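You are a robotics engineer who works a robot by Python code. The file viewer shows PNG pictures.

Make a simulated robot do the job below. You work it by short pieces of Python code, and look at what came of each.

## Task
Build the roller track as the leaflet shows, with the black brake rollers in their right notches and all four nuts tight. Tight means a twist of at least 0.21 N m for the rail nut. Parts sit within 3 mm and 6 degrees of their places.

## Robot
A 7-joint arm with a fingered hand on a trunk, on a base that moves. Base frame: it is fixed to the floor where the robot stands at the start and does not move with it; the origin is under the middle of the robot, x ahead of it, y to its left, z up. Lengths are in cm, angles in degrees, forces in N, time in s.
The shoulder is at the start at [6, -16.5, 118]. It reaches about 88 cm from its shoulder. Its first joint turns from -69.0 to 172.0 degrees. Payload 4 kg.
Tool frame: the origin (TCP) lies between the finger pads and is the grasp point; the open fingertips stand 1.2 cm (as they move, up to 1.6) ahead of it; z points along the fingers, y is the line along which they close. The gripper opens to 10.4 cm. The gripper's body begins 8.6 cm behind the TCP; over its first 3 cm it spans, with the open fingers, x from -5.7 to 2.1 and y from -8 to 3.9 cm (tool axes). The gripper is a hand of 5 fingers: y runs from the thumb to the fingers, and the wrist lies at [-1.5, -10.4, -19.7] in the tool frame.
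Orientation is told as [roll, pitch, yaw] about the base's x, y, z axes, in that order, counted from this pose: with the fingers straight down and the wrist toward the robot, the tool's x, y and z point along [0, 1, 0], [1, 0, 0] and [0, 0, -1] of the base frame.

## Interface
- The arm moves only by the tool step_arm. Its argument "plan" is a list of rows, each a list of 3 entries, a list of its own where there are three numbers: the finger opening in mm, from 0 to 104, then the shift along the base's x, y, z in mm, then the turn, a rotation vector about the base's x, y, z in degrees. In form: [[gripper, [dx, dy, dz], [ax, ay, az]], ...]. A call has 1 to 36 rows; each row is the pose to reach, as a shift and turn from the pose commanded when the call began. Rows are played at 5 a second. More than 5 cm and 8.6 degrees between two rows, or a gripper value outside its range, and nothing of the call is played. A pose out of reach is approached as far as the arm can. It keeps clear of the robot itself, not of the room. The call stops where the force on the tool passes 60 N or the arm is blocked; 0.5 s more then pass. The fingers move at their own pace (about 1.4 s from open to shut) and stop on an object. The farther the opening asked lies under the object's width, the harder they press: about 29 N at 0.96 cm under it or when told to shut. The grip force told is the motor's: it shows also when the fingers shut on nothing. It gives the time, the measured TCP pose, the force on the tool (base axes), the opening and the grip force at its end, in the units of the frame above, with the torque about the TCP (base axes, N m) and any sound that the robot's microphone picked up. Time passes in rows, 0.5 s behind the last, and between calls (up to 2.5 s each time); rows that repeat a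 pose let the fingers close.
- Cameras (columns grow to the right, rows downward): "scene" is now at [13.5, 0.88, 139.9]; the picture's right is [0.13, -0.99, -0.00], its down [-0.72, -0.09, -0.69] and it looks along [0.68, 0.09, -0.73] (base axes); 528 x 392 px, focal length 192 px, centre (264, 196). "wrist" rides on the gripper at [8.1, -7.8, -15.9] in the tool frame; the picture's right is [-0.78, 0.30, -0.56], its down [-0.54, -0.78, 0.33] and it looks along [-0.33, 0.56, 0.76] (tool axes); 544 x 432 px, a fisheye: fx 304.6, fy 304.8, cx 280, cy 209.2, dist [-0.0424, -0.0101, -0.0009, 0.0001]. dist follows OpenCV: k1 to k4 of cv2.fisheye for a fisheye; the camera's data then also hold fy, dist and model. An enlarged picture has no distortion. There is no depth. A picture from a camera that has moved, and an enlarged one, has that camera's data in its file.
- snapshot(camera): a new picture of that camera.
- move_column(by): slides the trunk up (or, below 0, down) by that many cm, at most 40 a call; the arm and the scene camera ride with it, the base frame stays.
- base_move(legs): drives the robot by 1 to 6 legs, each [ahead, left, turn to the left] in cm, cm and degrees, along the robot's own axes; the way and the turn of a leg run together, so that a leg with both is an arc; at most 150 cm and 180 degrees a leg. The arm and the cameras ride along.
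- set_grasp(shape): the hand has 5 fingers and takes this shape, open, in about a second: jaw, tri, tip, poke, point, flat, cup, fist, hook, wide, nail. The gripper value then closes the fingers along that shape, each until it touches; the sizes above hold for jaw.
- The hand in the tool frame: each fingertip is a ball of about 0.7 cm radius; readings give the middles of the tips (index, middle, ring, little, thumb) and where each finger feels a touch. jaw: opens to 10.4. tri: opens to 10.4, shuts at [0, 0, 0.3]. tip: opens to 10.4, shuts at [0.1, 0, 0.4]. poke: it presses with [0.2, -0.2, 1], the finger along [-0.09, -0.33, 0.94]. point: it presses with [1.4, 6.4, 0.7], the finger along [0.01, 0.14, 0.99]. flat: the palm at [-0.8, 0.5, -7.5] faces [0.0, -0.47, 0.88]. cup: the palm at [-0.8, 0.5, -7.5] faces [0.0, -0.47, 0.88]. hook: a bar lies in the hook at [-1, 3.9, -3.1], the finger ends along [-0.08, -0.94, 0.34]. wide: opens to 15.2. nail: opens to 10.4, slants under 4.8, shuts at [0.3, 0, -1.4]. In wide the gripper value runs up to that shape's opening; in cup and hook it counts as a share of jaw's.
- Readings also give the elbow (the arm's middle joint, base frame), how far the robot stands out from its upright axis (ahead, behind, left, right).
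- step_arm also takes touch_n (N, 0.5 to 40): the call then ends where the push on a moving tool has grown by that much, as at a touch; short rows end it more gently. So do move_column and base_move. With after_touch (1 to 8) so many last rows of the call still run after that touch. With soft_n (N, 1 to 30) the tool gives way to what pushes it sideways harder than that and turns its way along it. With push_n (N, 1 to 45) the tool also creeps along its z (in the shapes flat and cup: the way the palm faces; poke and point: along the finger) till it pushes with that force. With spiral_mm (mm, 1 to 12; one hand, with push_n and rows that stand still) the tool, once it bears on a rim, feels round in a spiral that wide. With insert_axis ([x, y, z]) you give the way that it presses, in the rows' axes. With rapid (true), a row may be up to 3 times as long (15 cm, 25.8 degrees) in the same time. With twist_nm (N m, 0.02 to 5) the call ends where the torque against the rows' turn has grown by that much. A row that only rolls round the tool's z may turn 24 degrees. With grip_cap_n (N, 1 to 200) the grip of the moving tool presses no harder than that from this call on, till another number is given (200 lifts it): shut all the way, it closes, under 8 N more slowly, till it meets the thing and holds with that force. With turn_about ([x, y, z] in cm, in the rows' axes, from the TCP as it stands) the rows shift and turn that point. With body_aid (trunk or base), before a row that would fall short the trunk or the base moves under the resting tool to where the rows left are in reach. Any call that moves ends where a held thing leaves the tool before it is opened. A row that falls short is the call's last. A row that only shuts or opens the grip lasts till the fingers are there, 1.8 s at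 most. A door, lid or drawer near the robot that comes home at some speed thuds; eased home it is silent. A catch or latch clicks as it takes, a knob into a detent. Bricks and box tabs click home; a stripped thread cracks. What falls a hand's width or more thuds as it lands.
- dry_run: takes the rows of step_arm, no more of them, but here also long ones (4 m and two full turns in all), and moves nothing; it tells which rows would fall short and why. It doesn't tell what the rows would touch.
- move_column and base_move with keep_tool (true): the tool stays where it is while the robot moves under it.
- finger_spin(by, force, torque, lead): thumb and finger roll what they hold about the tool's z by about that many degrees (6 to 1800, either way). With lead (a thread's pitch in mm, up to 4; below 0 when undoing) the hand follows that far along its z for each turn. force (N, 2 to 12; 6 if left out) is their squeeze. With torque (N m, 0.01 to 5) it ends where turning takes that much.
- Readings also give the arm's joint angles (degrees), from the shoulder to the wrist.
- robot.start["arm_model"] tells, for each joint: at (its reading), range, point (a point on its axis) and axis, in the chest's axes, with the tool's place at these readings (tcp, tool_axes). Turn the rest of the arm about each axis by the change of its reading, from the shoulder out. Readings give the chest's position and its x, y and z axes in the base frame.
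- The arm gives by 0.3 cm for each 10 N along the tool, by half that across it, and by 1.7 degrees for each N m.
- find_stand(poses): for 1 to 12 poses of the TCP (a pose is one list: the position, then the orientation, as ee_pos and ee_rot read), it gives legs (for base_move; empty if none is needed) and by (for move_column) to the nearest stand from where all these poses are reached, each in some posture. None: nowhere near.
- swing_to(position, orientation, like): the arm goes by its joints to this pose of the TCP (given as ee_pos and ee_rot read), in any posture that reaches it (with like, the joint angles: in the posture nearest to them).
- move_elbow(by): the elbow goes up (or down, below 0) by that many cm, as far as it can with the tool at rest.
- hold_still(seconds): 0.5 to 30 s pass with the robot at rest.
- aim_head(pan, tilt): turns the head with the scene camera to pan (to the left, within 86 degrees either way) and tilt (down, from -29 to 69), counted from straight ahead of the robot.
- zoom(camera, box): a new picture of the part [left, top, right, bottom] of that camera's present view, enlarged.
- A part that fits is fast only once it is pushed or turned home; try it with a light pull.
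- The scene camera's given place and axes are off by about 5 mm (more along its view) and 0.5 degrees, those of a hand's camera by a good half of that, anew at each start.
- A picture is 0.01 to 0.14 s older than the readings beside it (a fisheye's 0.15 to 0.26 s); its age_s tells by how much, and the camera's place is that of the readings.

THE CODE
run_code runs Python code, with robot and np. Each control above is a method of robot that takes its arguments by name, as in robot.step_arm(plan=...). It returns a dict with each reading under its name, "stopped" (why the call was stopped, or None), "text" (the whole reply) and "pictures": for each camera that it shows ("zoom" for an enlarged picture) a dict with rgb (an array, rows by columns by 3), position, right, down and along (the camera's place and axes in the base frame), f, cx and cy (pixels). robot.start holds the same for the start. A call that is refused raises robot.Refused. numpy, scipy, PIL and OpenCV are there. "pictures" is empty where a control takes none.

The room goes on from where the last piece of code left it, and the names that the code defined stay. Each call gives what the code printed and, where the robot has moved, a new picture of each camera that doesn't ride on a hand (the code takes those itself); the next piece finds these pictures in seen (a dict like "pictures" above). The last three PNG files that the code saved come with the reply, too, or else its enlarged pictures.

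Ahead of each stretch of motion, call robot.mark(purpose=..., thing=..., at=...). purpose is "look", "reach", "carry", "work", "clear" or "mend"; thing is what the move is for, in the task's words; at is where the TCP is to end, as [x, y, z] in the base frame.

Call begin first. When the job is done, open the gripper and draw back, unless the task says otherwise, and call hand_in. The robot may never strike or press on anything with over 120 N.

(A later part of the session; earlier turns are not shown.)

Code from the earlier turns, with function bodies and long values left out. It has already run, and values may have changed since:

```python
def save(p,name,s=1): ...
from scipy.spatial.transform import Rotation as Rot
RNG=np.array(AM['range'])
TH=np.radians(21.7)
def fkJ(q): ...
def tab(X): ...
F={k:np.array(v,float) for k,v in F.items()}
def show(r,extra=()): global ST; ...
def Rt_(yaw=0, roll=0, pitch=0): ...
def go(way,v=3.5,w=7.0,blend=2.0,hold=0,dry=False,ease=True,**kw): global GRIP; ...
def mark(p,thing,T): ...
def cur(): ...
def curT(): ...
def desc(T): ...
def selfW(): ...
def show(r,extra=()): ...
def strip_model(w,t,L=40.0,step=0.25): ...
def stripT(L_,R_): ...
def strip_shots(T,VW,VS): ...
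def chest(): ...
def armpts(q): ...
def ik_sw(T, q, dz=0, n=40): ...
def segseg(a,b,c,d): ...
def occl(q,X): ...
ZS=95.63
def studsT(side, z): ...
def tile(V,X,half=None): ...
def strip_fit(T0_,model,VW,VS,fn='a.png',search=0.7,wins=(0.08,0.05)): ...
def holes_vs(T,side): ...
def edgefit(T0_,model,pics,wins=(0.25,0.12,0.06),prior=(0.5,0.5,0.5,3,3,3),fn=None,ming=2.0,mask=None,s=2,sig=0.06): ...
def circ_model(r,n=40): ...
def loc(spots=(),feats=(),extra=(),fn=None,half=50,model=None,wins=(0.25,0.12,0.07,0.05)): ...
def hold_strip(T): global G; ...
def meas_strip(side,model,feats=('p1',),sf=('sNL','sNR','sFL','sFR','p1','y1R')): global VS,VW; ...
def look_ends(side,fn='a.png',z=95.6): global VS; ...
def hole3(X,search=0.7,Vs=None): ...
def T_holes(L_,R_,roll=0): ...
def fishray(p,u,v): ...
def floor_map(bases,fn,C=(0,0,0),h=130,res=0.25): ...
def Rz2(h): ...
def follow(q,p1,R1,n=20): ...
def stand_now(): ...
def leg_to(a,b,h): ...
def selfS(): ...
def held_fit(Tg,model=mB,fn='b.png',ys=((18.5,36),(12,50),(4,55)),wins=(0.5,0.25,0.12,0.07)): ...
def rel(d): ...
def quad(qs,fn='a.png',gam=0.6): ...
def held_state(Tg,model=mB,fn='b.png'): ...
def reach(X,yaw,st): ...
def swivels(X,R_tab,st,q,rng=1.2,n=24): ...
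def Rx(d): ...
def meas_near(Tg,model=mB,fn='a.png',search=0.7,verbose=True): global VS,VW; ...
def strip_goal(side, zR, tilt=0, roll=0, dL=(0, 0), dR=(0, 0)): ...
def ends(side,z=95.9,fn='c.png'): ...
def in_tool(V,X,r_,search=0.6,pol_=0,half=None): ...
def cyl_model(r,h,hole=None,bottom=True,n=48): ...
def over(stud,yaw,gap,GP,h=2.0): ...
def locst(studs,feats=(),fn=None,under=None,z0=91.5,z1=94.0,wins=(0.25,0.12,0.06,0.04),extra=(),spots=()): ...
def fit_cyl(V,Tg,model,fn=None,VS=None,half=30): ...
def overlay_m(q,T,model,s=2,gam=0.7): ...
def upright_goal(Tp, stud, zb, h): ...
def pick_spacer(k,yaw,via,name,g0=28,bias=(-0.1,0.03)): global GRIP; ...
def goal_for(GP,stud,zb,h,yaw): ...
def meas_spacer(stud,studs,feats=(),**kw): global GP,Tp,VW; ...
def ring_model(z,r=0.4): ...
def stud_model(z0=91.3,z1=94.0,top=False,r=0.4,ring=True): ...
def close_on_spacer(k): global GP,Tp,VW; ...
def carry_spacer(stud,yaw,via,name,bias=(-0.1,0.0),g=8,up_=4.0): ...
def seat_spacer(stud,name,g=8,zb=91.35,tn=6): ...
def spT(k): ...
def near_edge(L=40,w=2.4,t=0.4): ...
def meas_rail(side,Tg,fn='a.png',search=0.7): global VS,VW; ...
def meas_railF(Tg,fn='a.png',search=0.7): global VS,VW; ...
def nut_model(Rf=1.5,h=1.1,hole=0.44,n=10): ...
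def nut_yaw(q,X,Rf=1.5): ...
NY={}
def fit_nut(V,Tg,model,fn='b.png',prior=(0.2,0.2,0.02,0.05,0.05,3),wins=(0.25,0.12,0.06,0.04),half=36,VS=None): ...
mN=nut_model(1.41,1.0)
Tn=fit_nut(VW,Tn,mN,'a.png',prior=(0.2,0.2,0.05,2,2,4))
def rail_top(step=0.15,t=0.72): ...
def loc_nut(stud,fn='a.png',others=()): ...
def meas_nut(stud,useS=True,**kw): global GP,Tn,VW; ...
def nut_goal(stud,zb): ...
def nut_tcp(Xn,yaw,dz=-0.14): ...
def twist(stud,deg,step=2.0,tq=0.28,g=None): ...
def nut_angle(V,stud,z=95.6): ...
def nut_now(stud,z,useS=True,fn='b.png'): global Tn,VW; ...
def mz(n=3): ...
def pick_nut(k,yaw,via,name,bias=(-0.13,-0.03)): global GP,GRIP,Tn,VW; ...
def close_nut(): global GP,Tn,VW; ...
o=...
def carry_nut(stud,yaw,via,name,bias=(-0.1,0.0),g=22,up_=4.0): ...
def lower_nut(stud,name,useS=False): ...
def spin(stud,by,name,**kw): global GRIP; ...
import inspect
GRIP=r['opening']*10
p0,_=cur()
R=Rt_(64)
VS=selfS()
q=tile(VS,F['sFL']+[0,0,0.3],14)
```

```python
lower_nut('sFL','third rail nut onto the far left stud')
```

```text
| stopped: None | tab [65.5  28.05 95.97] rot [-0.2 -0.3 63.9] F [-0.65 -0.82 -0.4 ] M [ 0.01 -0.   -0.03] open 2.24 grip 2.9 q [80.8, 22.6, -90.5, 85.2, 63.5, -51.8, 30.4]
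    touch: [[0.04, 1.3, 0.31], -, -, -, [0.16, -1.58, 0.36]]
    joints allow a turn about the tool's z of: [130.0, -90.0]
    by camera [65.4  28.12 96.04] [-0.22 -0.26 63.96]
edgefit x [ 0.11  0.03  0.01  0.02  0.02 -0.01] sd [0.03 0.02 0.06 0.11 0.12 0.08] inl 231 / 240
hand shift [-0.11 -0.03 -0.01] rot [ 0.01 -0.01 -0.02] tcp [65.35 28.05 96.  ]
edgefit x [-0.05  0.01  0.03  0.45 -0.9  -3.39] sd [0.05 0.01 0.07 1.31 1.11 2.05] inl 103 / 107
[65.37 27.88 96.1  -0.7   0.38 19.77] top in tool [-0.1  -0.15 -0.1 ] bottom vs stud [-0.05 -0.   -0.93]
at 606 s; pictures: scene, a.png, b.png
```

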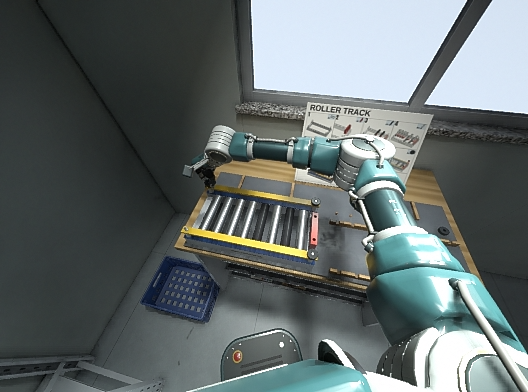

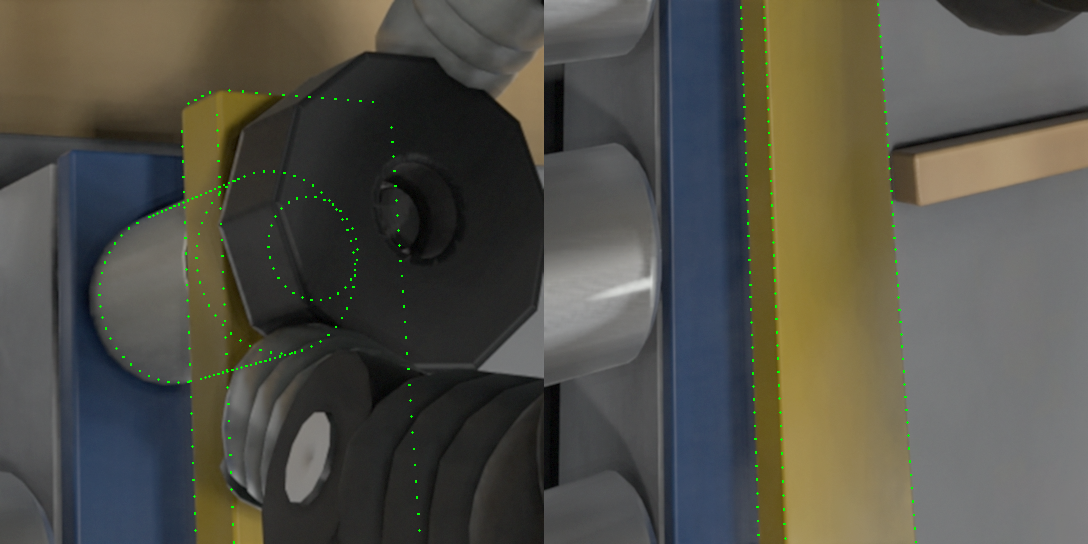

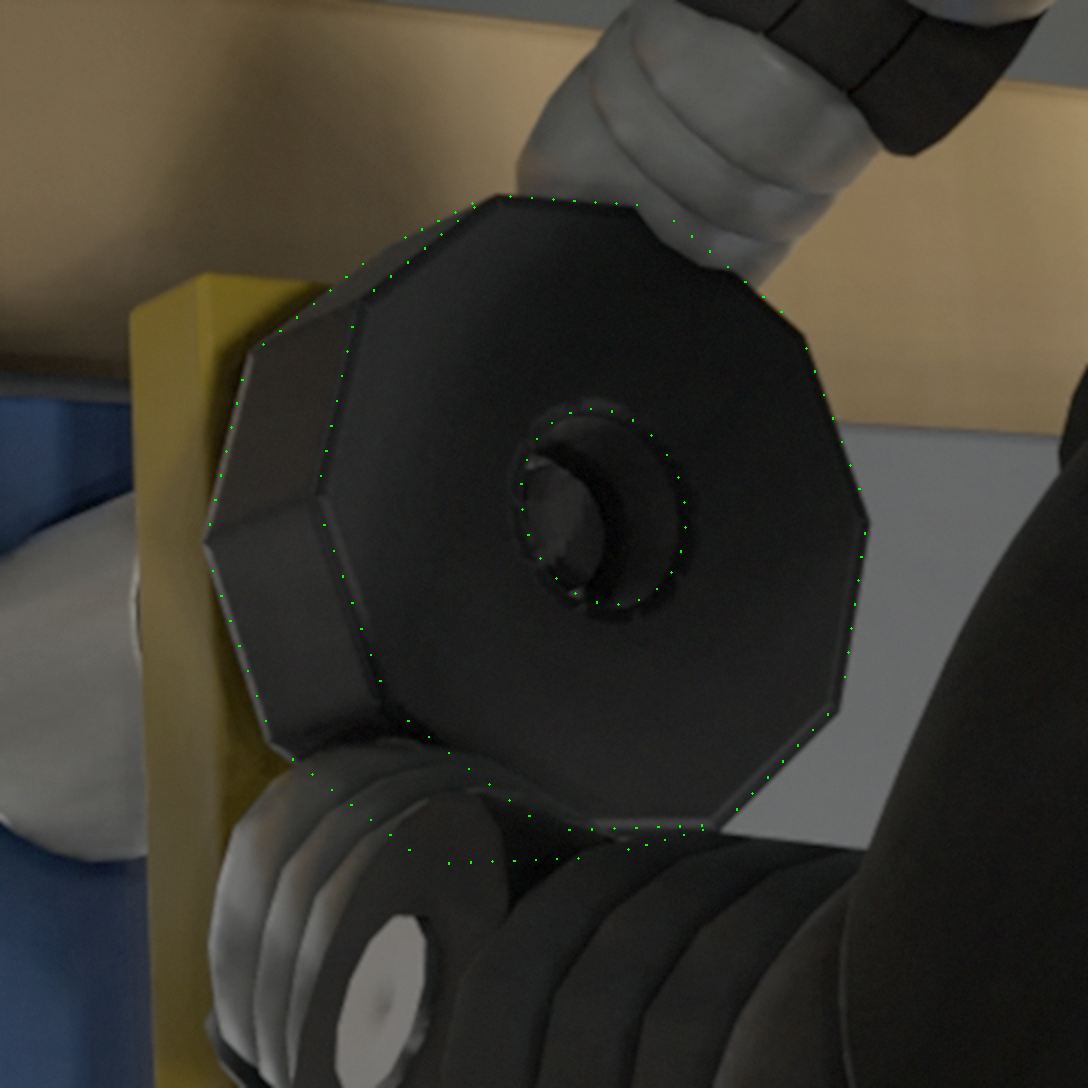

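```python
r=spin('sFL',1020,'spin the third rail nut down');print(r['text'])
nut_now('sFL',95.6,useS=False)
```

```text
| stopped: None | tab [65.43 28.09 95.47] rot [-0.2 -0.2 63.9] F [-0.54 -0.    1.6 ] M [-0.03  0.    0.  ] open 2.54 grip 0.1 q [80.3, 22.5, -90.6, 84.9, 63.2, -51.5, 30.4]
    fingertips: [[0.89, 1.99, 0.39], [-0.87, -0.28, -5.04], [-2.52, -0.61, -5.77], [-3.6, -0.6, -6.31], [-0.81, -2.4, 0.38]]
    touch: [-, -, -, -, [-0.59, -2.8, 1.27]]
    fingers rolled: 1020.0
    strokes: 26
    by camera [65.41 28.19 95.52] [-0.2  -0.32 64.05]
clock: 657.7
ee_pos: [50.41, 50.29, 95.47]
ee_rot: [-0.2, -0.2, 85.6]
wrist_force: [-0.5, -0.2, 1.6]
moment: [-0.03, -0.01, 0.0]
opening: 2.54
finger_force: 0.1
shape: tip
fingertips: [[0.89, 1.99, 0.39], [-0.87, -0.28, -5.04], [-2.52, -0.61, -5.77], [-3.6, -0.6, -6.31], [-0.81, -2.4, 0.38]]
touch: [-, -, -, -, [-0.59, -2.8, 1.27]]
joint angles: [80.3, 22.5, -90.6, 84.9, 63.2, -51.5, 30.4]
elbow: [59.38, 8.76, 118.33]
trunk travel left (down, up): [-73.5, 17.5]
robot x, y, heading: [12.96, 1.02, 46.2]
stands out: [67.3, 24.0, 24.0, 34.3]
chest position: [13.61, 0.85, 123.93]
chest axes: [[0.6916, 0.7223, -0.003], [-0.7223, 0.6916, 0.0015], [0.0032, 0.0011, 1.0]]
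head pan, tilt: [-12.0, 51.9]
fingers rolled: 1020.0
strokes: 26
edgefit x [ 0.09  0.    0.02  0.01  0.01 -0.01] sd [0.03 0.02 0.06 0.11 0.12 0.08] inl 212 / 224
hand shift [-0.09 -0.01 -0.02] rot [-0.07 -0.01 -0.06] tcp [65.33 28.13 95.48]
edgefit x [-0.04  0.01 -0.04 -0.29 -0.03 -0.33] sd [0.03 0.01 0.05 0.82 0.71 1.84] inl 113 / 128
nut 26.0 [65.37 27.86 95.56 -0.29 -0.04 25.67] in tool [-0.16 -0.23 -0.09] gap to rail -0.01
at 658 s; pictures: scene, b.png
```

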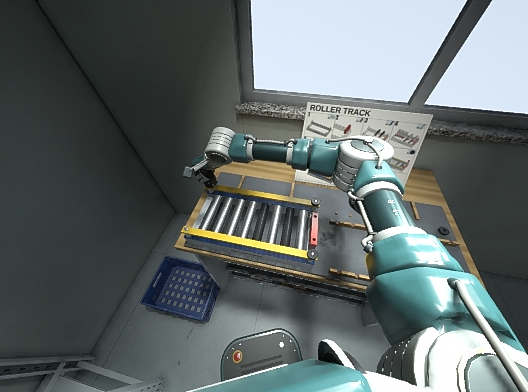

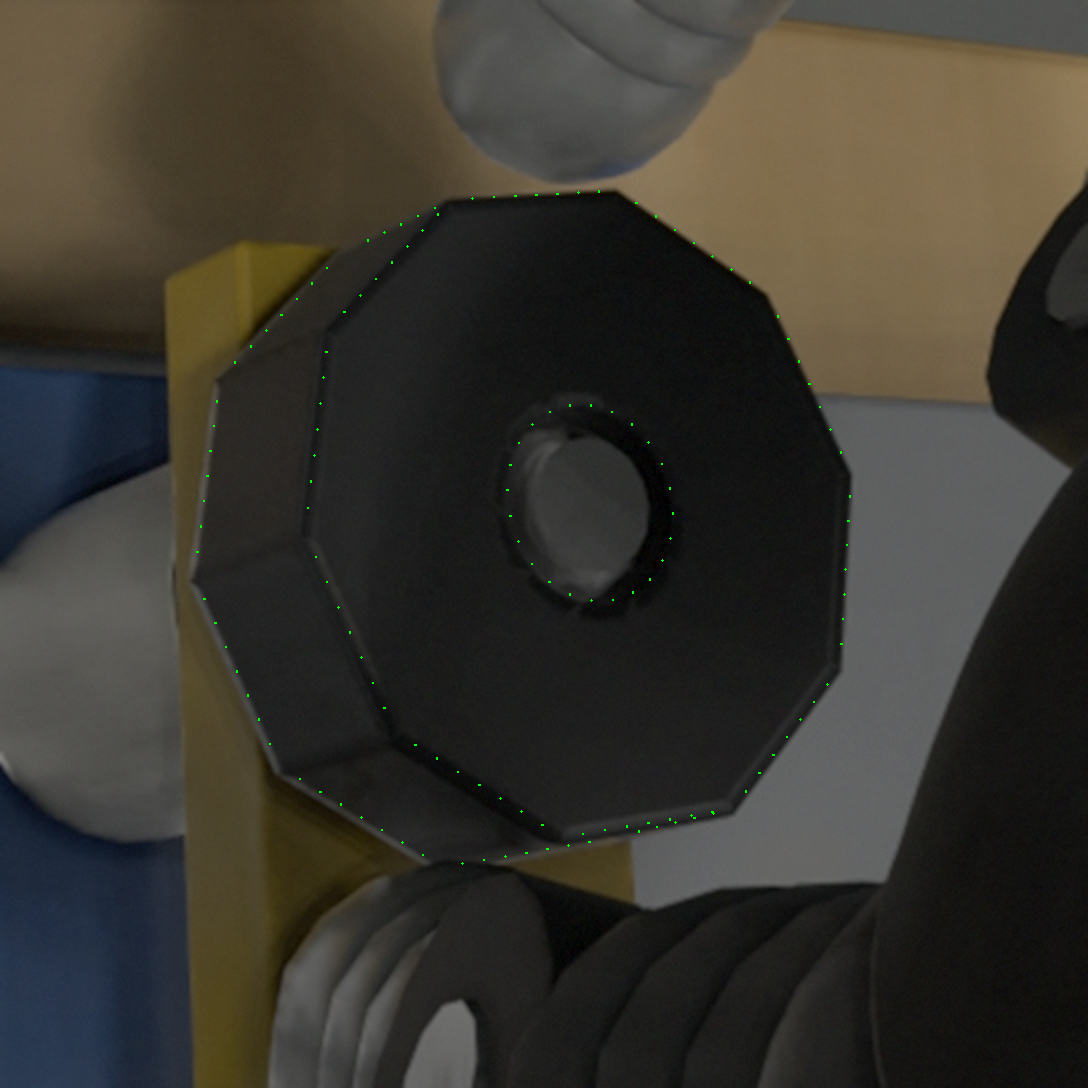

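```python
R=cur()[1];pn=np.r_[F['sFL'][:2],95.62]-tab(R@[0.04,-0.05,0]);print(pn,cur()[0])
mark('work','spin the third rail nut down',pn)
go([(pn,None,GRIP,0.3)],blend=0.2)
r=robot.finger_spin(by=160,force=6);show(r,('fingertips',));GRIP=r['opening']*10
nut_now('sFL',95.55,useS=False)
```

```text
[65.47 27.89 95.62] [65.33 28.13 95.48]
| stopped: None | tab [65.58 27.8  95.43] rot [-0.2 -0.2 63.9] F [-1.56 -0.67  0.2 ] M [ 0.04  0.03 -0.05] open 2.73 grip 11.9 q [80.2, 23.0, -90.5, 85.1, 63.3, -51.4, 30.0]
    touch: [[0.15, 1.32, 0.28], -, -, -, [0.13, -1.39, 0.2]]
    joints allow a turn about the tool's z of: [140.0, -90.0]
    by camera [65.58 27.66 95.45] [-0.14 -0.18 63.94]
| stopped: it turns too hard, or the strokes slip, at about 0.22 N m | tab [65.76 27.8  95.65] rot [-0.2 -0.3 63.9] F [-0.    0.54  0.1 ] M [ 0.01  0.04 -0.02] open 3.7 grip 0.2 q [80.3, 22.9, -90.5, 85.1, 63.3, -51.5, 30.0]
    fingertips: [[0.33, 2.24, 0.3], [-0.87, -0.19, -4.22], [-2.4, -0.75, -5.2], [-3.59, -0.81, -5.8], [-0.12, -2.4, 0.16]]
    fingers rolled: 136.0
    strokes: 4
    stopped: it turns too hard, or the strokes slip, at about 0.22 N m
    by camera [65.65 27.67 95.51] [-0.19 -0.19 63.92]
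edgefit x [ 0.13 -0.02  0.02 -0.02 -0.    0.01] sd [0.03 0.02 0.06 0.11 0.12 0.08] inl 213 / 225
hand shift [-0.13  0.02 -0.02] rot [ 0.07 -0.   -0.02] tcp [65.57 27.75 95.56]
edgefit x [-0.03 -0.01  0.   -0.34 -0.1  -0.58] sd [0.03 0.01 0.05 0.83 0.7  1.97] inl 100 / 113
nut 30.5 [65.39 27.83 95.55 -0.34 -0.1  29.92] in tool [ 0.19 -0.01  0.01] gap to rail -0.016
at 668 s; pictures: scene, b.png
```

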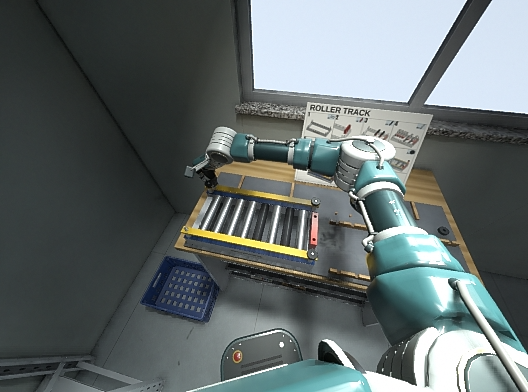

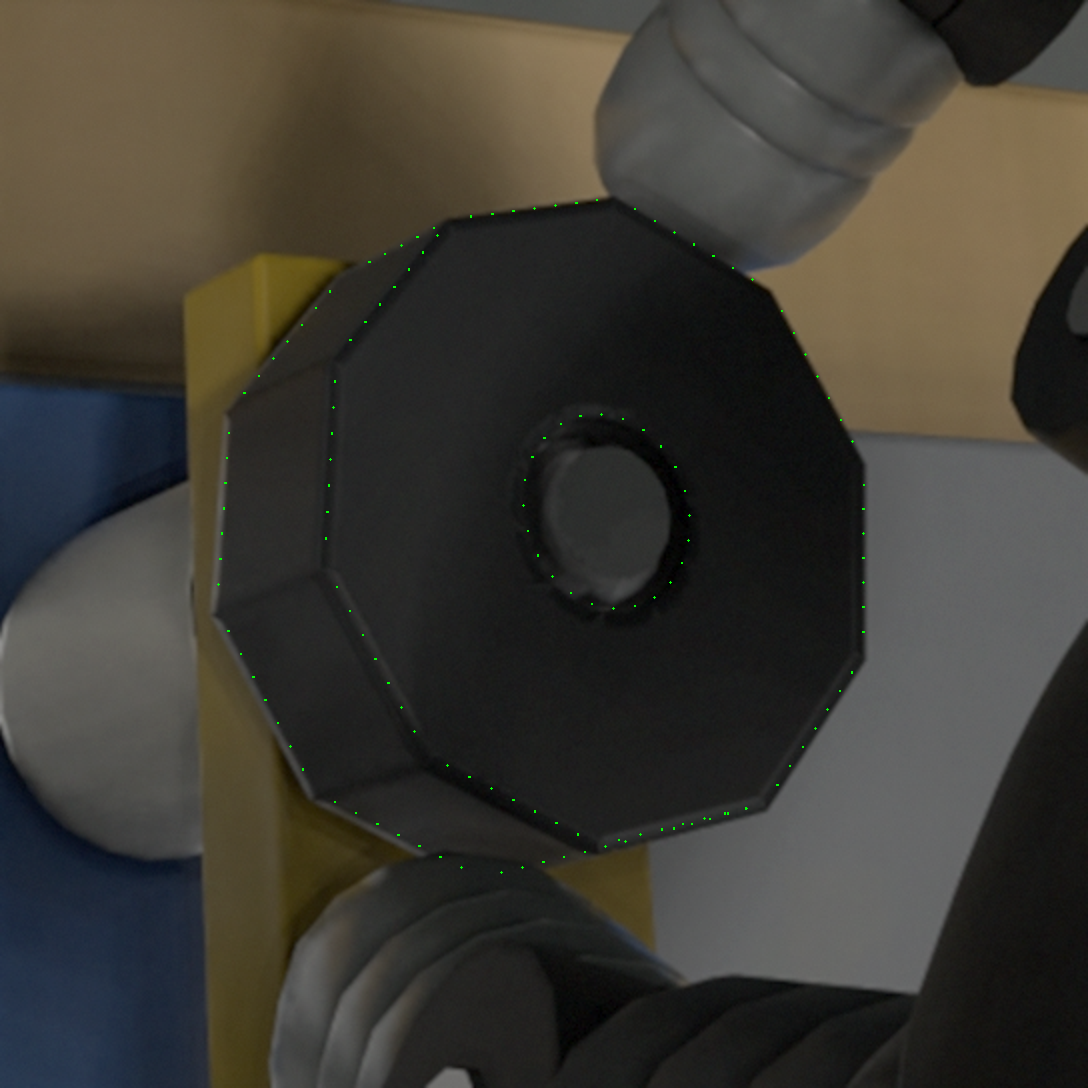

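```python
p,R=cur();pn=p+tab(R@[0.1,0.0,0.1])
mark('work','tighten the rail nut on the far left stud',pn)
go([(pn,None,15,0.3)],blend=0.2,hold=2)
print(ST['moment'])
r=twist('sFL',44,step=2.0,tq=0.29,g=15)
mz(2)
```

```text
| stopped: None | tab [65.71 27.68 95.44] rot [-0.3 -0.2 63.8] F [ 3.05 -3.15  0.2 ] M [ 0.03 -0.04 -0.17] open 2.36 grip 26.0 q [80.2, 23.0, -90.5, 85.2, 63.0, -51.5, 30.4]
    mean force: [1.25, -0.52, 0.42]
    touch: [[0.42, 1.38, 0.4], -, -, -, [-0.03, -1.42, 0.34]]
    joints allow a turn about the tool's z of: [140.0, -90.0]
    by camera [65.74 27.75 95.34] [-0.25 -0.28 63.86]
[0.04, -0.03, -0.17]
| stopped: stopped in row 20: the torque grew by the amount asked; the commanded pose is now the measured one | tab [65.53 27.73 95.41] rot [ 0.  -0.2 29. ] F [ 0.56 -3.45  2.5 ] M [0.01 0.03 0.32] open 1.98 grip 22.2 q [79.2, 17.0, -90.5, 87.6, 44.1, -72.8, 73.3]
    fingertips: [[0.11, 1.78, 0.32], [-0.87, -0.28, -5.93], [-2.56, -0.53, -6.46], [-3.66, -0.5, -7.06], [0.19, -1.77, 0.27]]
    touch: [[-0.03, 1.41, 0.46], -, -, -, [0.19, -1.38, 0.31]]
    joints allow a turn about the tool's z of: [100.0, -120.0]
    stopped in row 20: the torque grew by the amount asked; the commanded pose is now the measured one
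    by camera [65.57 27.73 95.45] [-0.04 -0.19 29.07]
| stopped: None | tab [65.52 27.68 95.35] rot [ 0.  -0.1 29. ] F [ 1.14 -2.28  0.9 ] M [0.02 0.01 0.28] open 2.09 grip 18.2 q [79.2, 17.1, -90.5, 87.7, 44.1, -72.8, 73.3]
    mean force: [1.2, -1.62, 0.87]
    fingertips: [[-0.04, 1.82, 0.34], [-0.87, -0.28, -5.93], [-2.56, -0.53, -6.46], [-3.66, -0.5, -7.06], [0.26, -1.9, 0.24]]
    touch: [[0.06, 1.48, 0.42], -, -, -, [0.18, -1.43, 0.28]]
    by camera [65.57 27.72 95.46] [-0.03 -0.18 29.09]
Mz [0.32, 0.25, 0.28] 0.283
at 676 s; pictures: scene
```

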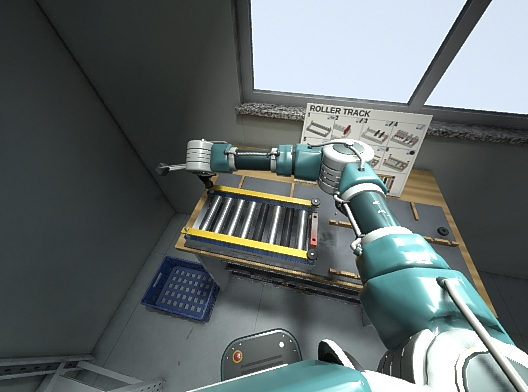

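```python
nut_now('sFL',95.55,useS=False)
p0,R0=cur()
gp=np.r_[F['n3'][:2],87.52]
for yaw in (19,55):
    R=Rt_(yaw);print(yaw)
    way=[(np.r_[p0[:2],98.5],None,38,2.0),([66,-9,99],Rt_((yaw+29)/2),38),([67.5,-38,98],R,38),(gp+[0,0,4.5],R,38),(gp+[0,0,1.2],R,38,1.8),(gp,R,38,0.9)]
    go(way,v=3.8,w=8,blend=2,hold=1,dry=True)
```

```text
edgefit x [ 0.08 -0.05 -0.01 -0.01  0.01  0.03] sd [0.03 0.01 0.06 0.11 0.12 0.08] inl 241 / 251
hand shift [-0.09  0.05  0.01] rot [-0.01  0.03 -0.08] tcp [65.46 27.75 95.42]
edgefit x [-0.02  0.   -0.02 -0.17 -0.05  0.27] sd [0.04 0.02 0.06 0.91 0.92 2.05] inl 68 / 80
nut 10.5 [65.4  27.86 95.53 -0.17 -0.05 10.77] in tool [ 0.13  0.   -0.12] gap to rail -0.037
19
30 every row is in reach
fingertips at the last pose, as now bent (base frame): [[85.3, -22.5, 87.2], [84.2, -24.5, 93.5], [85.1, -25.9, 94.1], [85.9, -26.8, 94.6], [82.3, -24.7, 87.2]]
55
30 every row is in reach
fingertips at the last pose, as now bent (base frame): [[84.3, -21.9, 87.2], [84.7, -24.2, 93.5], [86.2, -24.7, 94.1], [87.4, -25.0, 94.6], [83.3, -25.5, 87.2]]
at 676 s; pictures: scene, b.png
```

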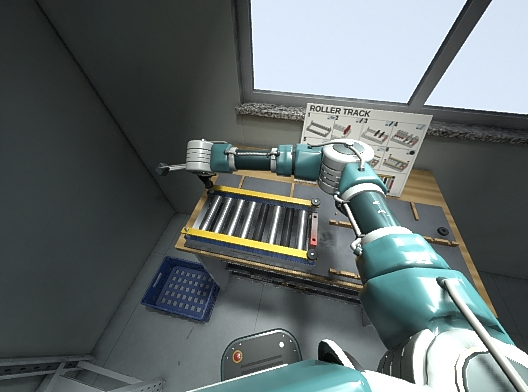

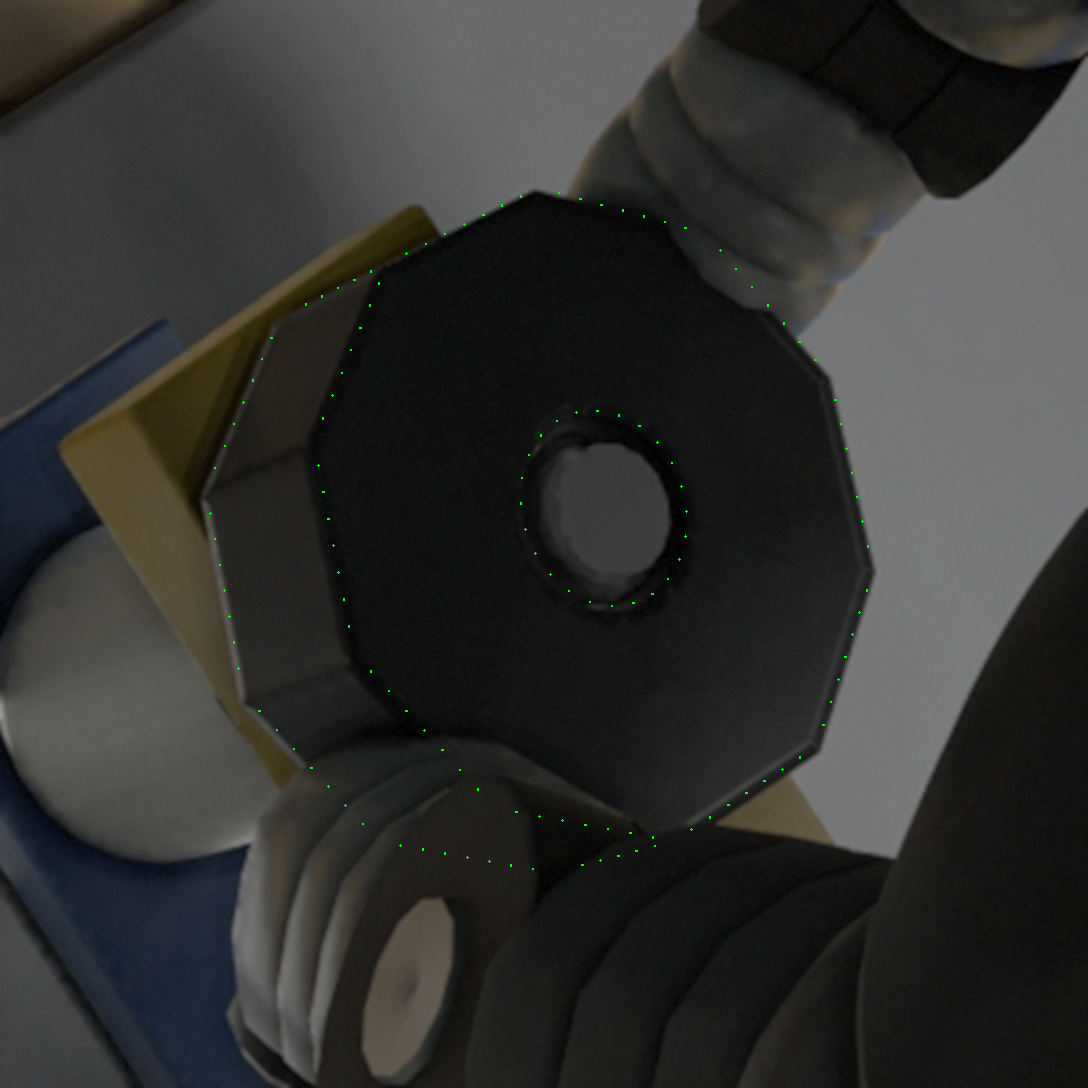

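```python
NY['n3']=18.0
d=pick_nut('n3',54,[([66,-9,99],Rt_(42),38),([67.5,-40,97.5],Rt_(52),38)],'last rail nut',bias=(-0.13,-0.08))
```

```text
| stopped: None | tab [ 69.03 -53.14  87.65] rot [-0.1 -0.1 53.6] F [0.39 0.17 0.8 ] M [ 0.02  0.03 -0.03] open 3.85 grip 0.0 q [-13.3, 64.1, 35.0, 48.0, 95.0, -82.1, -85.0]
    joints allow a turn about the tool's z of: [220.0, -20.0]
    by camera [ 69.02 -53.07  87.56] [-0.03 -0.02 53.62]
edgefit x [ 0.09 -0.03  0.02  0.    0.   -0.2 ] sd [0.03 0.01 0.04 0.05 0.05 1.99] inl 111 / 128
[ 69.16 -53.14  87.64   0.     0.    17.8 ] in tool [-0.13  0.05 -0.03]
at 686 s; pictures: scene, a.png
```

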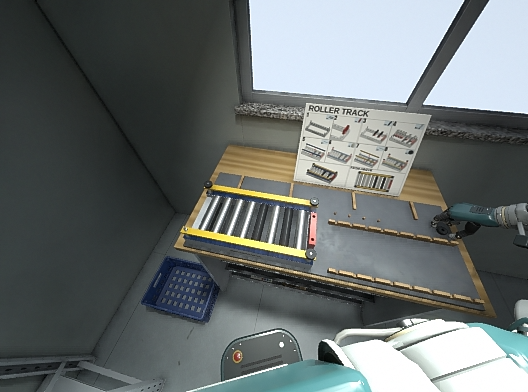

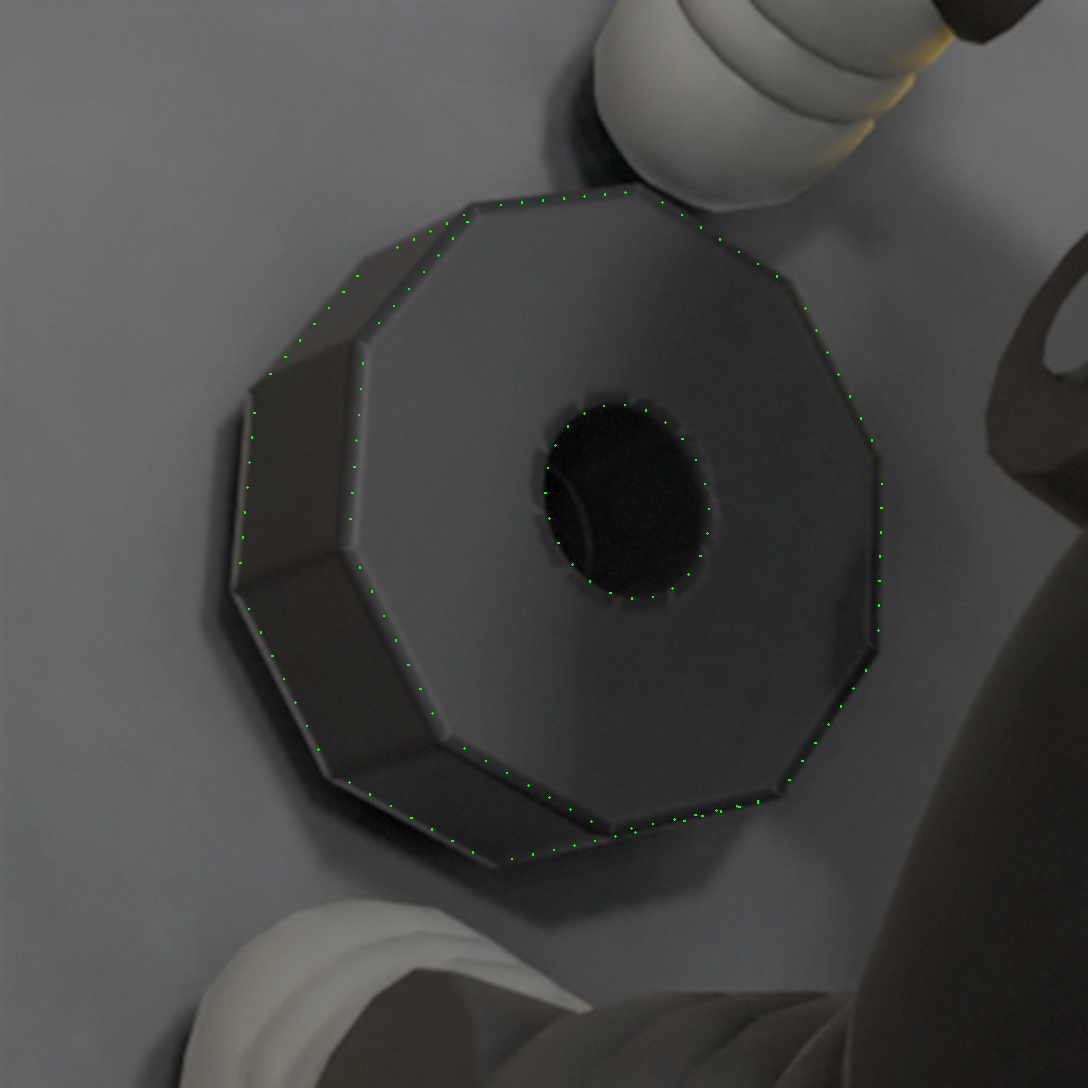

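```python
p,R=cur();dw=R@np.array([-0.15,0.07,0.05])*10
r=robot.step_arm(plan=[[21,[round(float(x),2) for x in dw],[0,0,0]]]);GRIP=21;show(r,('fingertips','elbow'))
VW=selfW();Tn=fit_nut(VW,Tn,mN,'b.png',prior=(0.2,0.2,0.05,2,2,4));GP=np.linalg.inv(curT())@Tn;print(desc(Tn),GP[:3,3])
print('elbow tab',tab(np.array(ST['elbow'])))
p0,_=cur()
for yaw in (54,64,80):
    R=Rt_(yaw);pe=np.r_[F['sNL'][:2],ZS+0.55+1.2]
    print('yaw',yaw)
    way=[(p0+[0,0,4],None,22,2.0),(np.array([65,-35,98.5]),Rt_(54),22),(np.array([56.5,-5,99]),Rt_((54+yaw)/2),22),(pe,R,22),(pe-[0,0,2],R,22),(pe-[0,0,2],Rt_(yaw-45),22)]
    go(way,v=4.5,w=8,dry=True)
```

```text
| stopped: None | tab [ 69.35 -53.06  87.56] rot [-0.2 -0.2 53.6] F [-0.2  -0.24  0.9 ] M [ 0.01  0.03 -0.02] open 2.72 grip 11.0 q [-12.7, 64.2, 34.5, 47.7, 95.0, -82.0, -85.0]
    fingertips: [[0.02, 2.05, 0.41], [-0.79, -0.42, -4.71], [-2.47, -0.7, -5.46], [-3.73, -0.79, -6.27], [-0.06, -2.16, 0.24]]
    touch: [[-0.06, 1.52, 0.42], -, -, -, [0.2, -1.39, 0.32]]
    elbow: [50.51, -28.87, 110.38]
    joints allow a turn about the tool's z of: [220.0, -20.0]
    by camera [ 69.17 -53.1   87.65] [-0.11 -0.06 53.62]
edgefit x [-0.01 -0.03  0.01  0.16  0.84 -0.04] sd [0.03 0.01 0.05 1.15 0.86 1.88] inl 115 / 127
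[ 69.15 -53.17  87.65   0.16   0.85  17.77] [ 0.03 -0.13 -0.05]
elbow tab [ 36.26 -45.5  110.38]
yaw 54
29 every row is in reach
fingertips at the last pose, as now bent (base frame): [[35.7, 44.3, 94.9], [33.9, 42.4, 100.0], [34.5, 40.8, 100.8], [35.1, 39.7, 101.5], [32.0, 42.1, 95.0]]
yaw 64
29 every row is in reach
fingertips at the last pose, as now bent (base frame): [[35.4, 44.6, 94.9], [34.1, 42.4, 100.0], [35.0, 40.9, 100.8], [35.7, 39.9, 101.5], [32.2, 41.8, 95.0]]
yaw 80
29 every row is in reach
fingertips at the last pose, as now bent (base frame): [[35.0, 45.0, 94.9], [34.3, 42.5, 100.0], [35.6, 41.3, 100.8], [36.5, 40.6, 101.5], [32.7, 41.4, 95.0]]
at 686 s; pictures: scene, b.png
```

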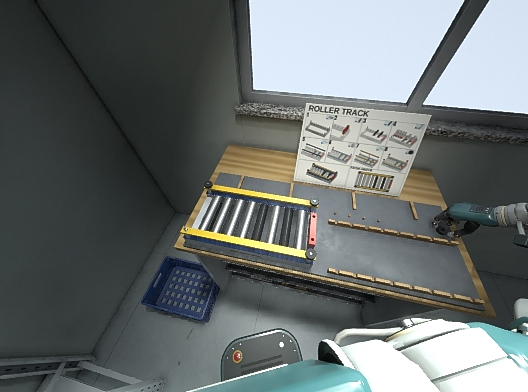

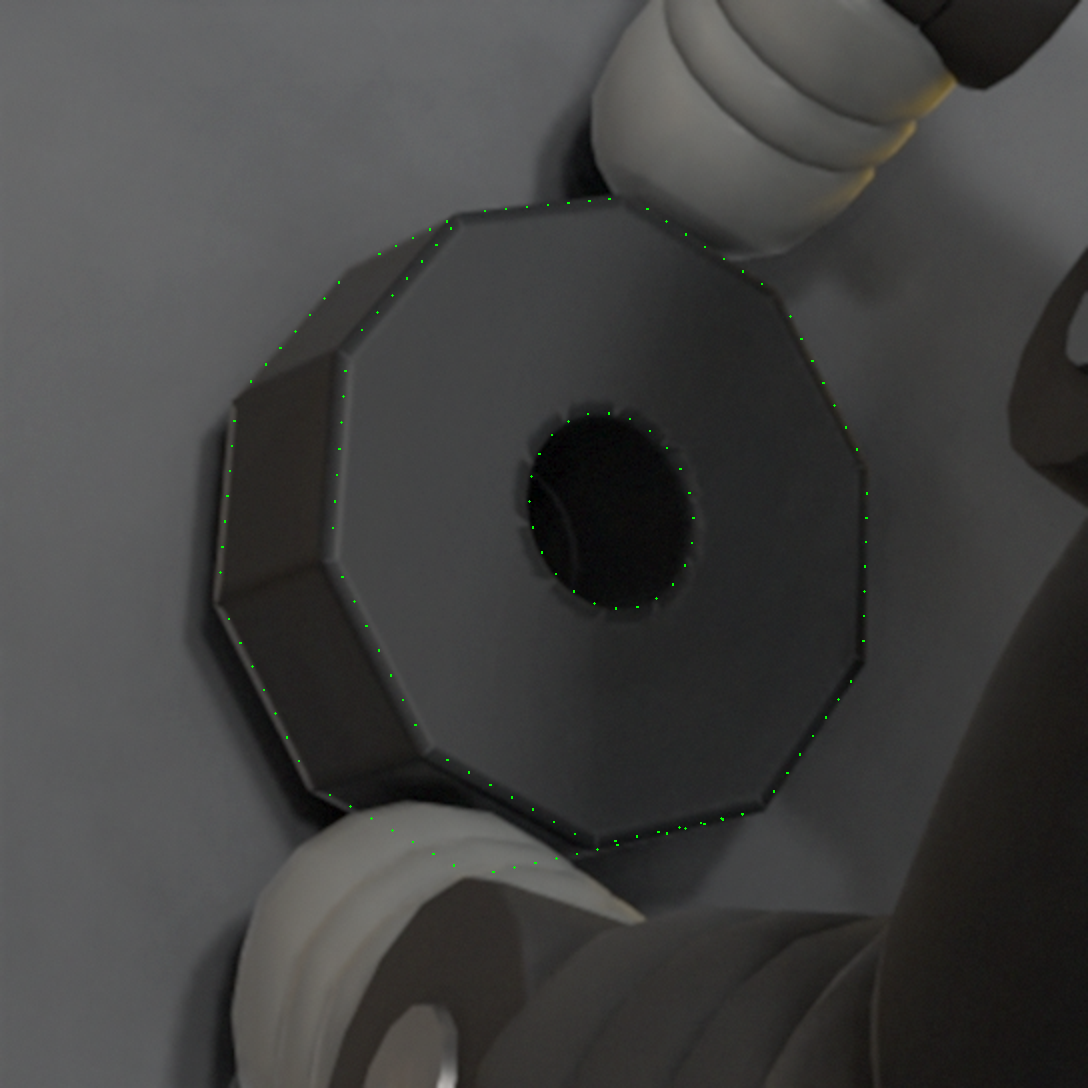

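```python
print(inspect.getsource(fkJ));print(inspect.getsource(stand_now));print(RNG)
st=stand_now();print(st)
q=np.array(ST['joint angles'],float)
from scipy.spatial.transform import Slerp
def simpath(pts,q,st,k0=0.0):
    a,b,h,z=st;Rh=Rz2(h);c=np.array([a,b,z]);out=[]
    for (X0,y0),(X1,y1) in zip(pts[:-1],pts[1:]):
        for t in np.linspace(0,1,9)[1:]:
            X=np.array(X0)*(1-t)+np.array(X1)*t;y=y0*(1-t)+y1*t
            Rtab=Rot.from_euler('z',-TH).as_matrix()@Rt_(y)
            p=Rh.T@(X-c);R=Rh.T@Rtab
            for it in range(30):
                pp,RR,J,P=fkJ(q);e=np.r_[p-pp,20*Rot.from_matrix(R@RR.T).as_rotvec()]
                if np.linalg.norm(e)<0.01:break
                dq=J.T@np.linalg.solve(J@J.T+0.3*np.eye(6),e);m=np.abs(dq).max();q=q+np.degrees(dq*min(1,0.2/m))
            out.append((X,q.copy(),c+P@Rh.T))
    return out
p0=cur()[0]
o=simpath([(p0,54),(p0+[0,0,4],54),([65,-35,98.5],54),([56.5,-5,99],59),([47.4,27.7,97.4],64),([47.4,27.7,95.4],20)],q,st)
for X,qq,P in o[::2]:print(X.round(1),qq.round(0),'elbow',P[3].round(1),'wrist',P[5].round(1))
```

```text
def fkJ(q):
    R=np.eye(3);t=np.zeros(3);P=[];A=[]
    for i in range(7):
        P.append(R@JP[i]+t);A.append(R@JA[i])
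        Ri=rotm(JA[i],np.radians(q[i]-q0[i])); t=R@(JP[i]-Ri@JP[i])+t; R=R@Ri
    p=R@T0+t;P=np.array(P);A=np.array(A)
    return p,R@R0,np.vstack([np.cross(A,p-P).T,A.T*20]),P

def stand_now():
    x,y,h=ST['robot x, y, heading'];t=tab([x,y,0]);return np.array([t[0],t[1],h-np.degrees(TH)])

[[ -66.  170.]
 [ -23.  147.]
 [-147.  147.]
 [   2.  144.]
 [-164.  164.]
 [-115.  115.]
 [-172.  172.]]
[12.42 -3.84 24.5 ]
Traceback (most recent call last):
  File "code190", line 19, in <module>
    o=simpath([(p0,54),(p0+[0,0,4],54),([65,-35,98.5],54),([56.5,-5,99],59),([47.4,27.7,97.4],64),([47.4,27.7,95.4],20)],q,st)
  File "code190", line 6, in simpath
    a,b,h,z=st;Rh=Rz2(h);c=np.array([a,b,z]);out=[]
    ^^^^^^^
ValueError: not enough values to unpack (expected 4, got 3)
at 686 s; pictures: none, as the robot has not moved
```

```python
st=np.r_[stand_now(),ST['chest position'][2]];print(st)
o=simpath([(p0,54),(p0+[0,0,4],54),([65,-35,98.5],54),([56.5,-5,99],59),([47.4,27.7,97.4],64),([47.4,27.7,95.4],20)],q,st)
for X,qq,P in o[::2]:print(X.round(1),qq.round(0),'elbow',P[3].round(1),'wrist',P[5].round(1))
```

```text
[ 12.42  -3.84  24.5  124.26]
[ 69.3 -53.1  88.1] [-33.  54.  48.  76.  71. -56. -20.] elbow [ 28.2 -46.  107.9] wrist [ 58.9 -55.1 107.8]
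[ 69.3 -53.1  89.1] [-33.  55.  49.  77.  71. -57. -20.] elbow [ 28.1 -46.2 108.2] wrist [ 58.9 -55.1 108.8]
[ 69.3 -53.1  90.1] [-34.  55.  51.  78.  71. -59. -19.] elbow [ 28.1 -46.3 108.6] wrist [ 58.9 -55.1 109.8]
[ 69.3 -53.1  91.1] [-35.  56.  52.  79.  71. -60. -18.] elbow [ 28.1 -46.5 108.9] wrist [ 58.9 -55.1 110.8]
[ 68.7 -50.8  92.5] [-37.  54.  54.  85.  69. -61. -13.] elbow [ 27.1 -46.6 108.8] wrist [ 58.4 -52.9 112.2]
[ 67.7 -46.3  94.2] [-39.  53.  55.  96.  65. -64.  -4.] elbow [ 25.7 -46.5 108.5] wrist [ 57.3 -48.3 113.9]
[ 66.6 -41.8  95.9] [-40.  52.  55. 106.  61. -68.   5.] elbow [ 25.1 -46.5 108.4] wrist [ 56.2 -43.8 115.6]
[ 65.5 -37.3  97.6] [-40.  52.  54. 115.  58. -71.  14.] elbow [ 25.2 -46.5 108.5] wrist [ 55.2 -39.3 117.3]
[ 63.9 -31.2  98.6] [-40.  53.  50. 124.  53. -75.  25.] elbow [ 26.  -46.6 108.8] wrist [ 53.6 -33.4 118.3]
[ 61.8 -23.8  98.7] [-36.  58.  40. 134.  47. -78.  39.] elbow [ 28.6 -46.8 109.7] wrist [ 51.5 -26.1 118.4]
[ 59.7 -16.2  98.8] [-26.  70.  21. 141.  42. -81.  59.] elbow [ 34.8 -47.  113.7] wrist [ 49.4 -18.9 118.5]
[57.6 -8.8 98.9] [ 13.  66. -20. 144.  36. -94.  69.] elbow [ 41.9 -42.1 110.5] wrist [ 47.4 -11.6 118.7]
[55.4 -0.9 98.8] [  29.   46.  -37.  143.   25. -111.   69.] elbow [ 46.2 -32.3 103.6] wrist [ 45.2  -4.  118.5]
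[53.1  7.3 98.4] [  37.   30.  -50.  136.   16. -120.   71.] elbow [ 48.4 -22.5 100.9] wrist [ 43.    4.  118.1]
[50.8 15.4 98. ] [  42.   16.  -58.  126.   11. -122.   73.] elbow [ 48.6 -13.9 100.4] wrist [ 40.8  12.  117.7]
[48.5 23.6 97.6] [  46.    4.  -63.  113.    8. -121.   75.] elbow [ 47.3  -6.4 101.2] wrist [ 38.6  19.9 117.3]
[47.4 27.7 97.2] [  47.   -4.  -65.  104.    5. -121.   79.] elbow [ 45.7  -2.2 101.8] wrist [ 37.2  24.9 116.9]
[47.4 27.7 96.6] [  46.   -7.  -64.  100.    1. -126.   86.] elbow [ 44.3  -0.6 101.6] wrist [ 36.9  26.8 116.4]
[47.4 27.7 96.2] [  45.  -11.  -63.   95.   -3. -130.   93.] elbow [ 42.9   0.9 101.5] wrist [ 36.9  28.9 115.9]
[47.4 27.7 95.6] [  44.  -14.  -61.   89.   -6. -134.  100.] elbow [ 41.5   2.3 101.5] wrist [ 37.3  30.9 115.4]
at 686 s; pictures: none, as the robot has not moved
```

```python
am=robot.start['arm_model'];print({k:v for k,v in am.items() if k!='joints'})
R0=np.array(am['tool_axes'],float).T
q=np.array(ST['joint angles'],float)
pp,RR,J,P=fkJ(q);Rh=Rz2(st[2]);c=np.array([st[0],st[1],st[3]]);print(c+Rh@pp,(Rh@RR).round(2),curT().round(2))
o=simpath([(p0,54),(p0+[0,0,4],54),([65,-35,98.5],54),([56.5,-5,99],59),([47.4,27.7,97.4],64),([47.4,27.7,95.4],20)],q,st)
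for X,qq,P in o[::2]:print(X.round(1),qq.round(0),'elbow',P[3].round(1),'wrist',P[5].round(1))
```

```text
{'at': [111.8, 17.7, -67.16, 115.57, 84.06, -112.29, 93.74], 'range': [[-66.0, 170.0], [-23.0, 147.0], [-147.0, 147.0], [2.0, 144.0], [-164.0, 164.0], [-115.0, 115.0], [-172.0, 172.0]], 'point': [[5.72, -9.35, 0.02], [5.72, -16.35, 0.03], [14.73, -19.44, 3.66], [35.99, -24.91, 13.07], [34.84, -15.24, 16.82], [28.8, 4.85, 22.57], [32.12, 4.85, 18.19]], 'axis': [[0.0, -1.0, 0.0013], [0.3736, -0.0012, -0.9276], [0.8836, -0.3036, 0.3564], [-0.4538, -0.3687, 0.8112], [-0.2777, 0.9236, 0.2644], [0.7952, 0.0666, 0.6027], [0.6041, -0.0008, -0.7969]], 'slides': [False, False, False, False, False, False, False], 'tcp': [39.3, 6.33, 2.88], 'tool_axes': [[-0.0006, 1.0, -0.0015], [1.0, 0.0006, 0.0028], [0.0028, -0.0015, -1.0]]}
[ 68.7  -52.33  88.17] [[-0.8   0.59  0.01]
 [ 0.59  0.8  -0.  ]
 [-0.01  0.   -1.  ]] [[ -0.8    0.59   0.    69.26]
 [  0.59   0.8    0.   -53.08]
 [ -0.     0.    -1.    87.61]
 [  0.     0.     0.     1.  ]]
[ 69.3 -53.1  88.1] [ -7.  66.  29.  41.  95. -83. -88.] elbow [ 37.7 -44.9 111.3] wrist [ 64.3 -62.4 107.8]
[ 69.3 -53.1  89.1] [ -8.  67.  31.  43.  96. -84. -87.] elbow [ 37.5 -45.1 111.6] wrist [ 64.3 -62.4 108.8]
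[ 69.3 -53.1  90.1] [-10.  67.  32.  44.  96. -84. -86.] elbow [ 37.3 -45.4 111.9] wrist [ 64.3 -62.4 109.8]
[ 69.3 -53.1  91.1] [-11.  68.  34.  45.  96. -85. -85.] elbow [ 37.1 -45.6 112.3] wrist [ 64.3 -62.4 110.8]
[ 68.7 -50.8  92.5] [-19.  66.  41.  56.  96. -84. -78.] elbow [ 35.  -46.2 111.6] wrist [ 63.8 -60.2 112.2]
[ 67.7 -46.3  94.2] [-26.  61.  48.  72.  94. -84. -67.] elbow [ 32.3 -46.4 110.2] wrist [ 62.7 -55.6 113.9]
[ 66.6 -41.8  95.9] [-29.  59.  51.  84.  92. -83. -58.] elbow [ 30.6 -46.3 109.3] wrist [ 61.7 -51.1 115.6]
[ 65.5 -37.3  97.6] [-30.  57.  52.  95.  90. -83. -49.] elbow [ 29.7 -46.2 108.8] wrist [ 60.6 -46.6 117.4]
[ 63.9 -31.2  98.6] [-31.  56.  50. 106.  88. -81. -39.] elbow [ 29.1 -46.1 108.3] wrist [ 59.1 -40.6 118.3]
[ 61.8 -23.8  98.7] [-30.  56.  43. 118.  84. -77. -27.] elbow [ 29.6 -46.  108.3] wrist [ 57.2 -33.2 118.4]
[ 59.7 -16.2  98.8] [-27.  61.  32. 128.  78. -71. -13.] elbow [ 32.1 -46.2 109.7] wrist [ 55.3 -25.8 118.5]
[57.6 -8.8 98.9] [-12.  72.   9. 134.  71. -63.   6.] elbow [ 37.6 -46.  113.9] wrist [ 53.4 -18.4 118.7]
[55.4 -0.9 98.8] [ 18.  61. -21. 137.  59. -74.  18.] elbow [ 43.2 -40.  108.6] wrist [ 51.4 -10.7 118.5]
[53.1  7.3 98.4] [ 31.  43. -36. 135.  47. -86.  24.] elbow [ 46.9 -30.9 103.2] wrist [ 49.3  -2.6 118.1]
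[50.8 15.4 98. ] [ 37.  29. -46. 129.  38. -91.  28.] elbow [ 48.6 -21.8 101. ] wrist [ 47.3   5.5 117.7]
[48.5 23.6 97.6] [ 42.  15. -53. 119.  31. -93.  30.] elbow [ 48.7 -13.5 100.6] wrist [ 45.2  13.6 117.3]
[47.4 27.7 97.2] [ 44.   8. -57. 113.  24. -94.  36.] elbow [ 47.7  -9.2 100.5] wrist [ 43.2  18.  116.9]
[47.4 27.7 96.6] [ 42.   6. -58. 113.  17. -99.  45.] elbow [46.7 -8.  99.9] wrist [ 41.4  19.  116.4]
[47.4 27.7 96.2] [  41.    3.  -60.  111.   10. -105.   53.] elbow [45.5 -6.7 99.4] wrist [ 39.9  20.3 115.9]
[47.4 27.7 95.6] [  40.   -0.  -61.  109.    3. -110.   61.] elbow [44.3 -5.2 99.1] wrist [ 38.6  21.8 115.4]
at 686 s; pictures: none, as the robot has not moved
```

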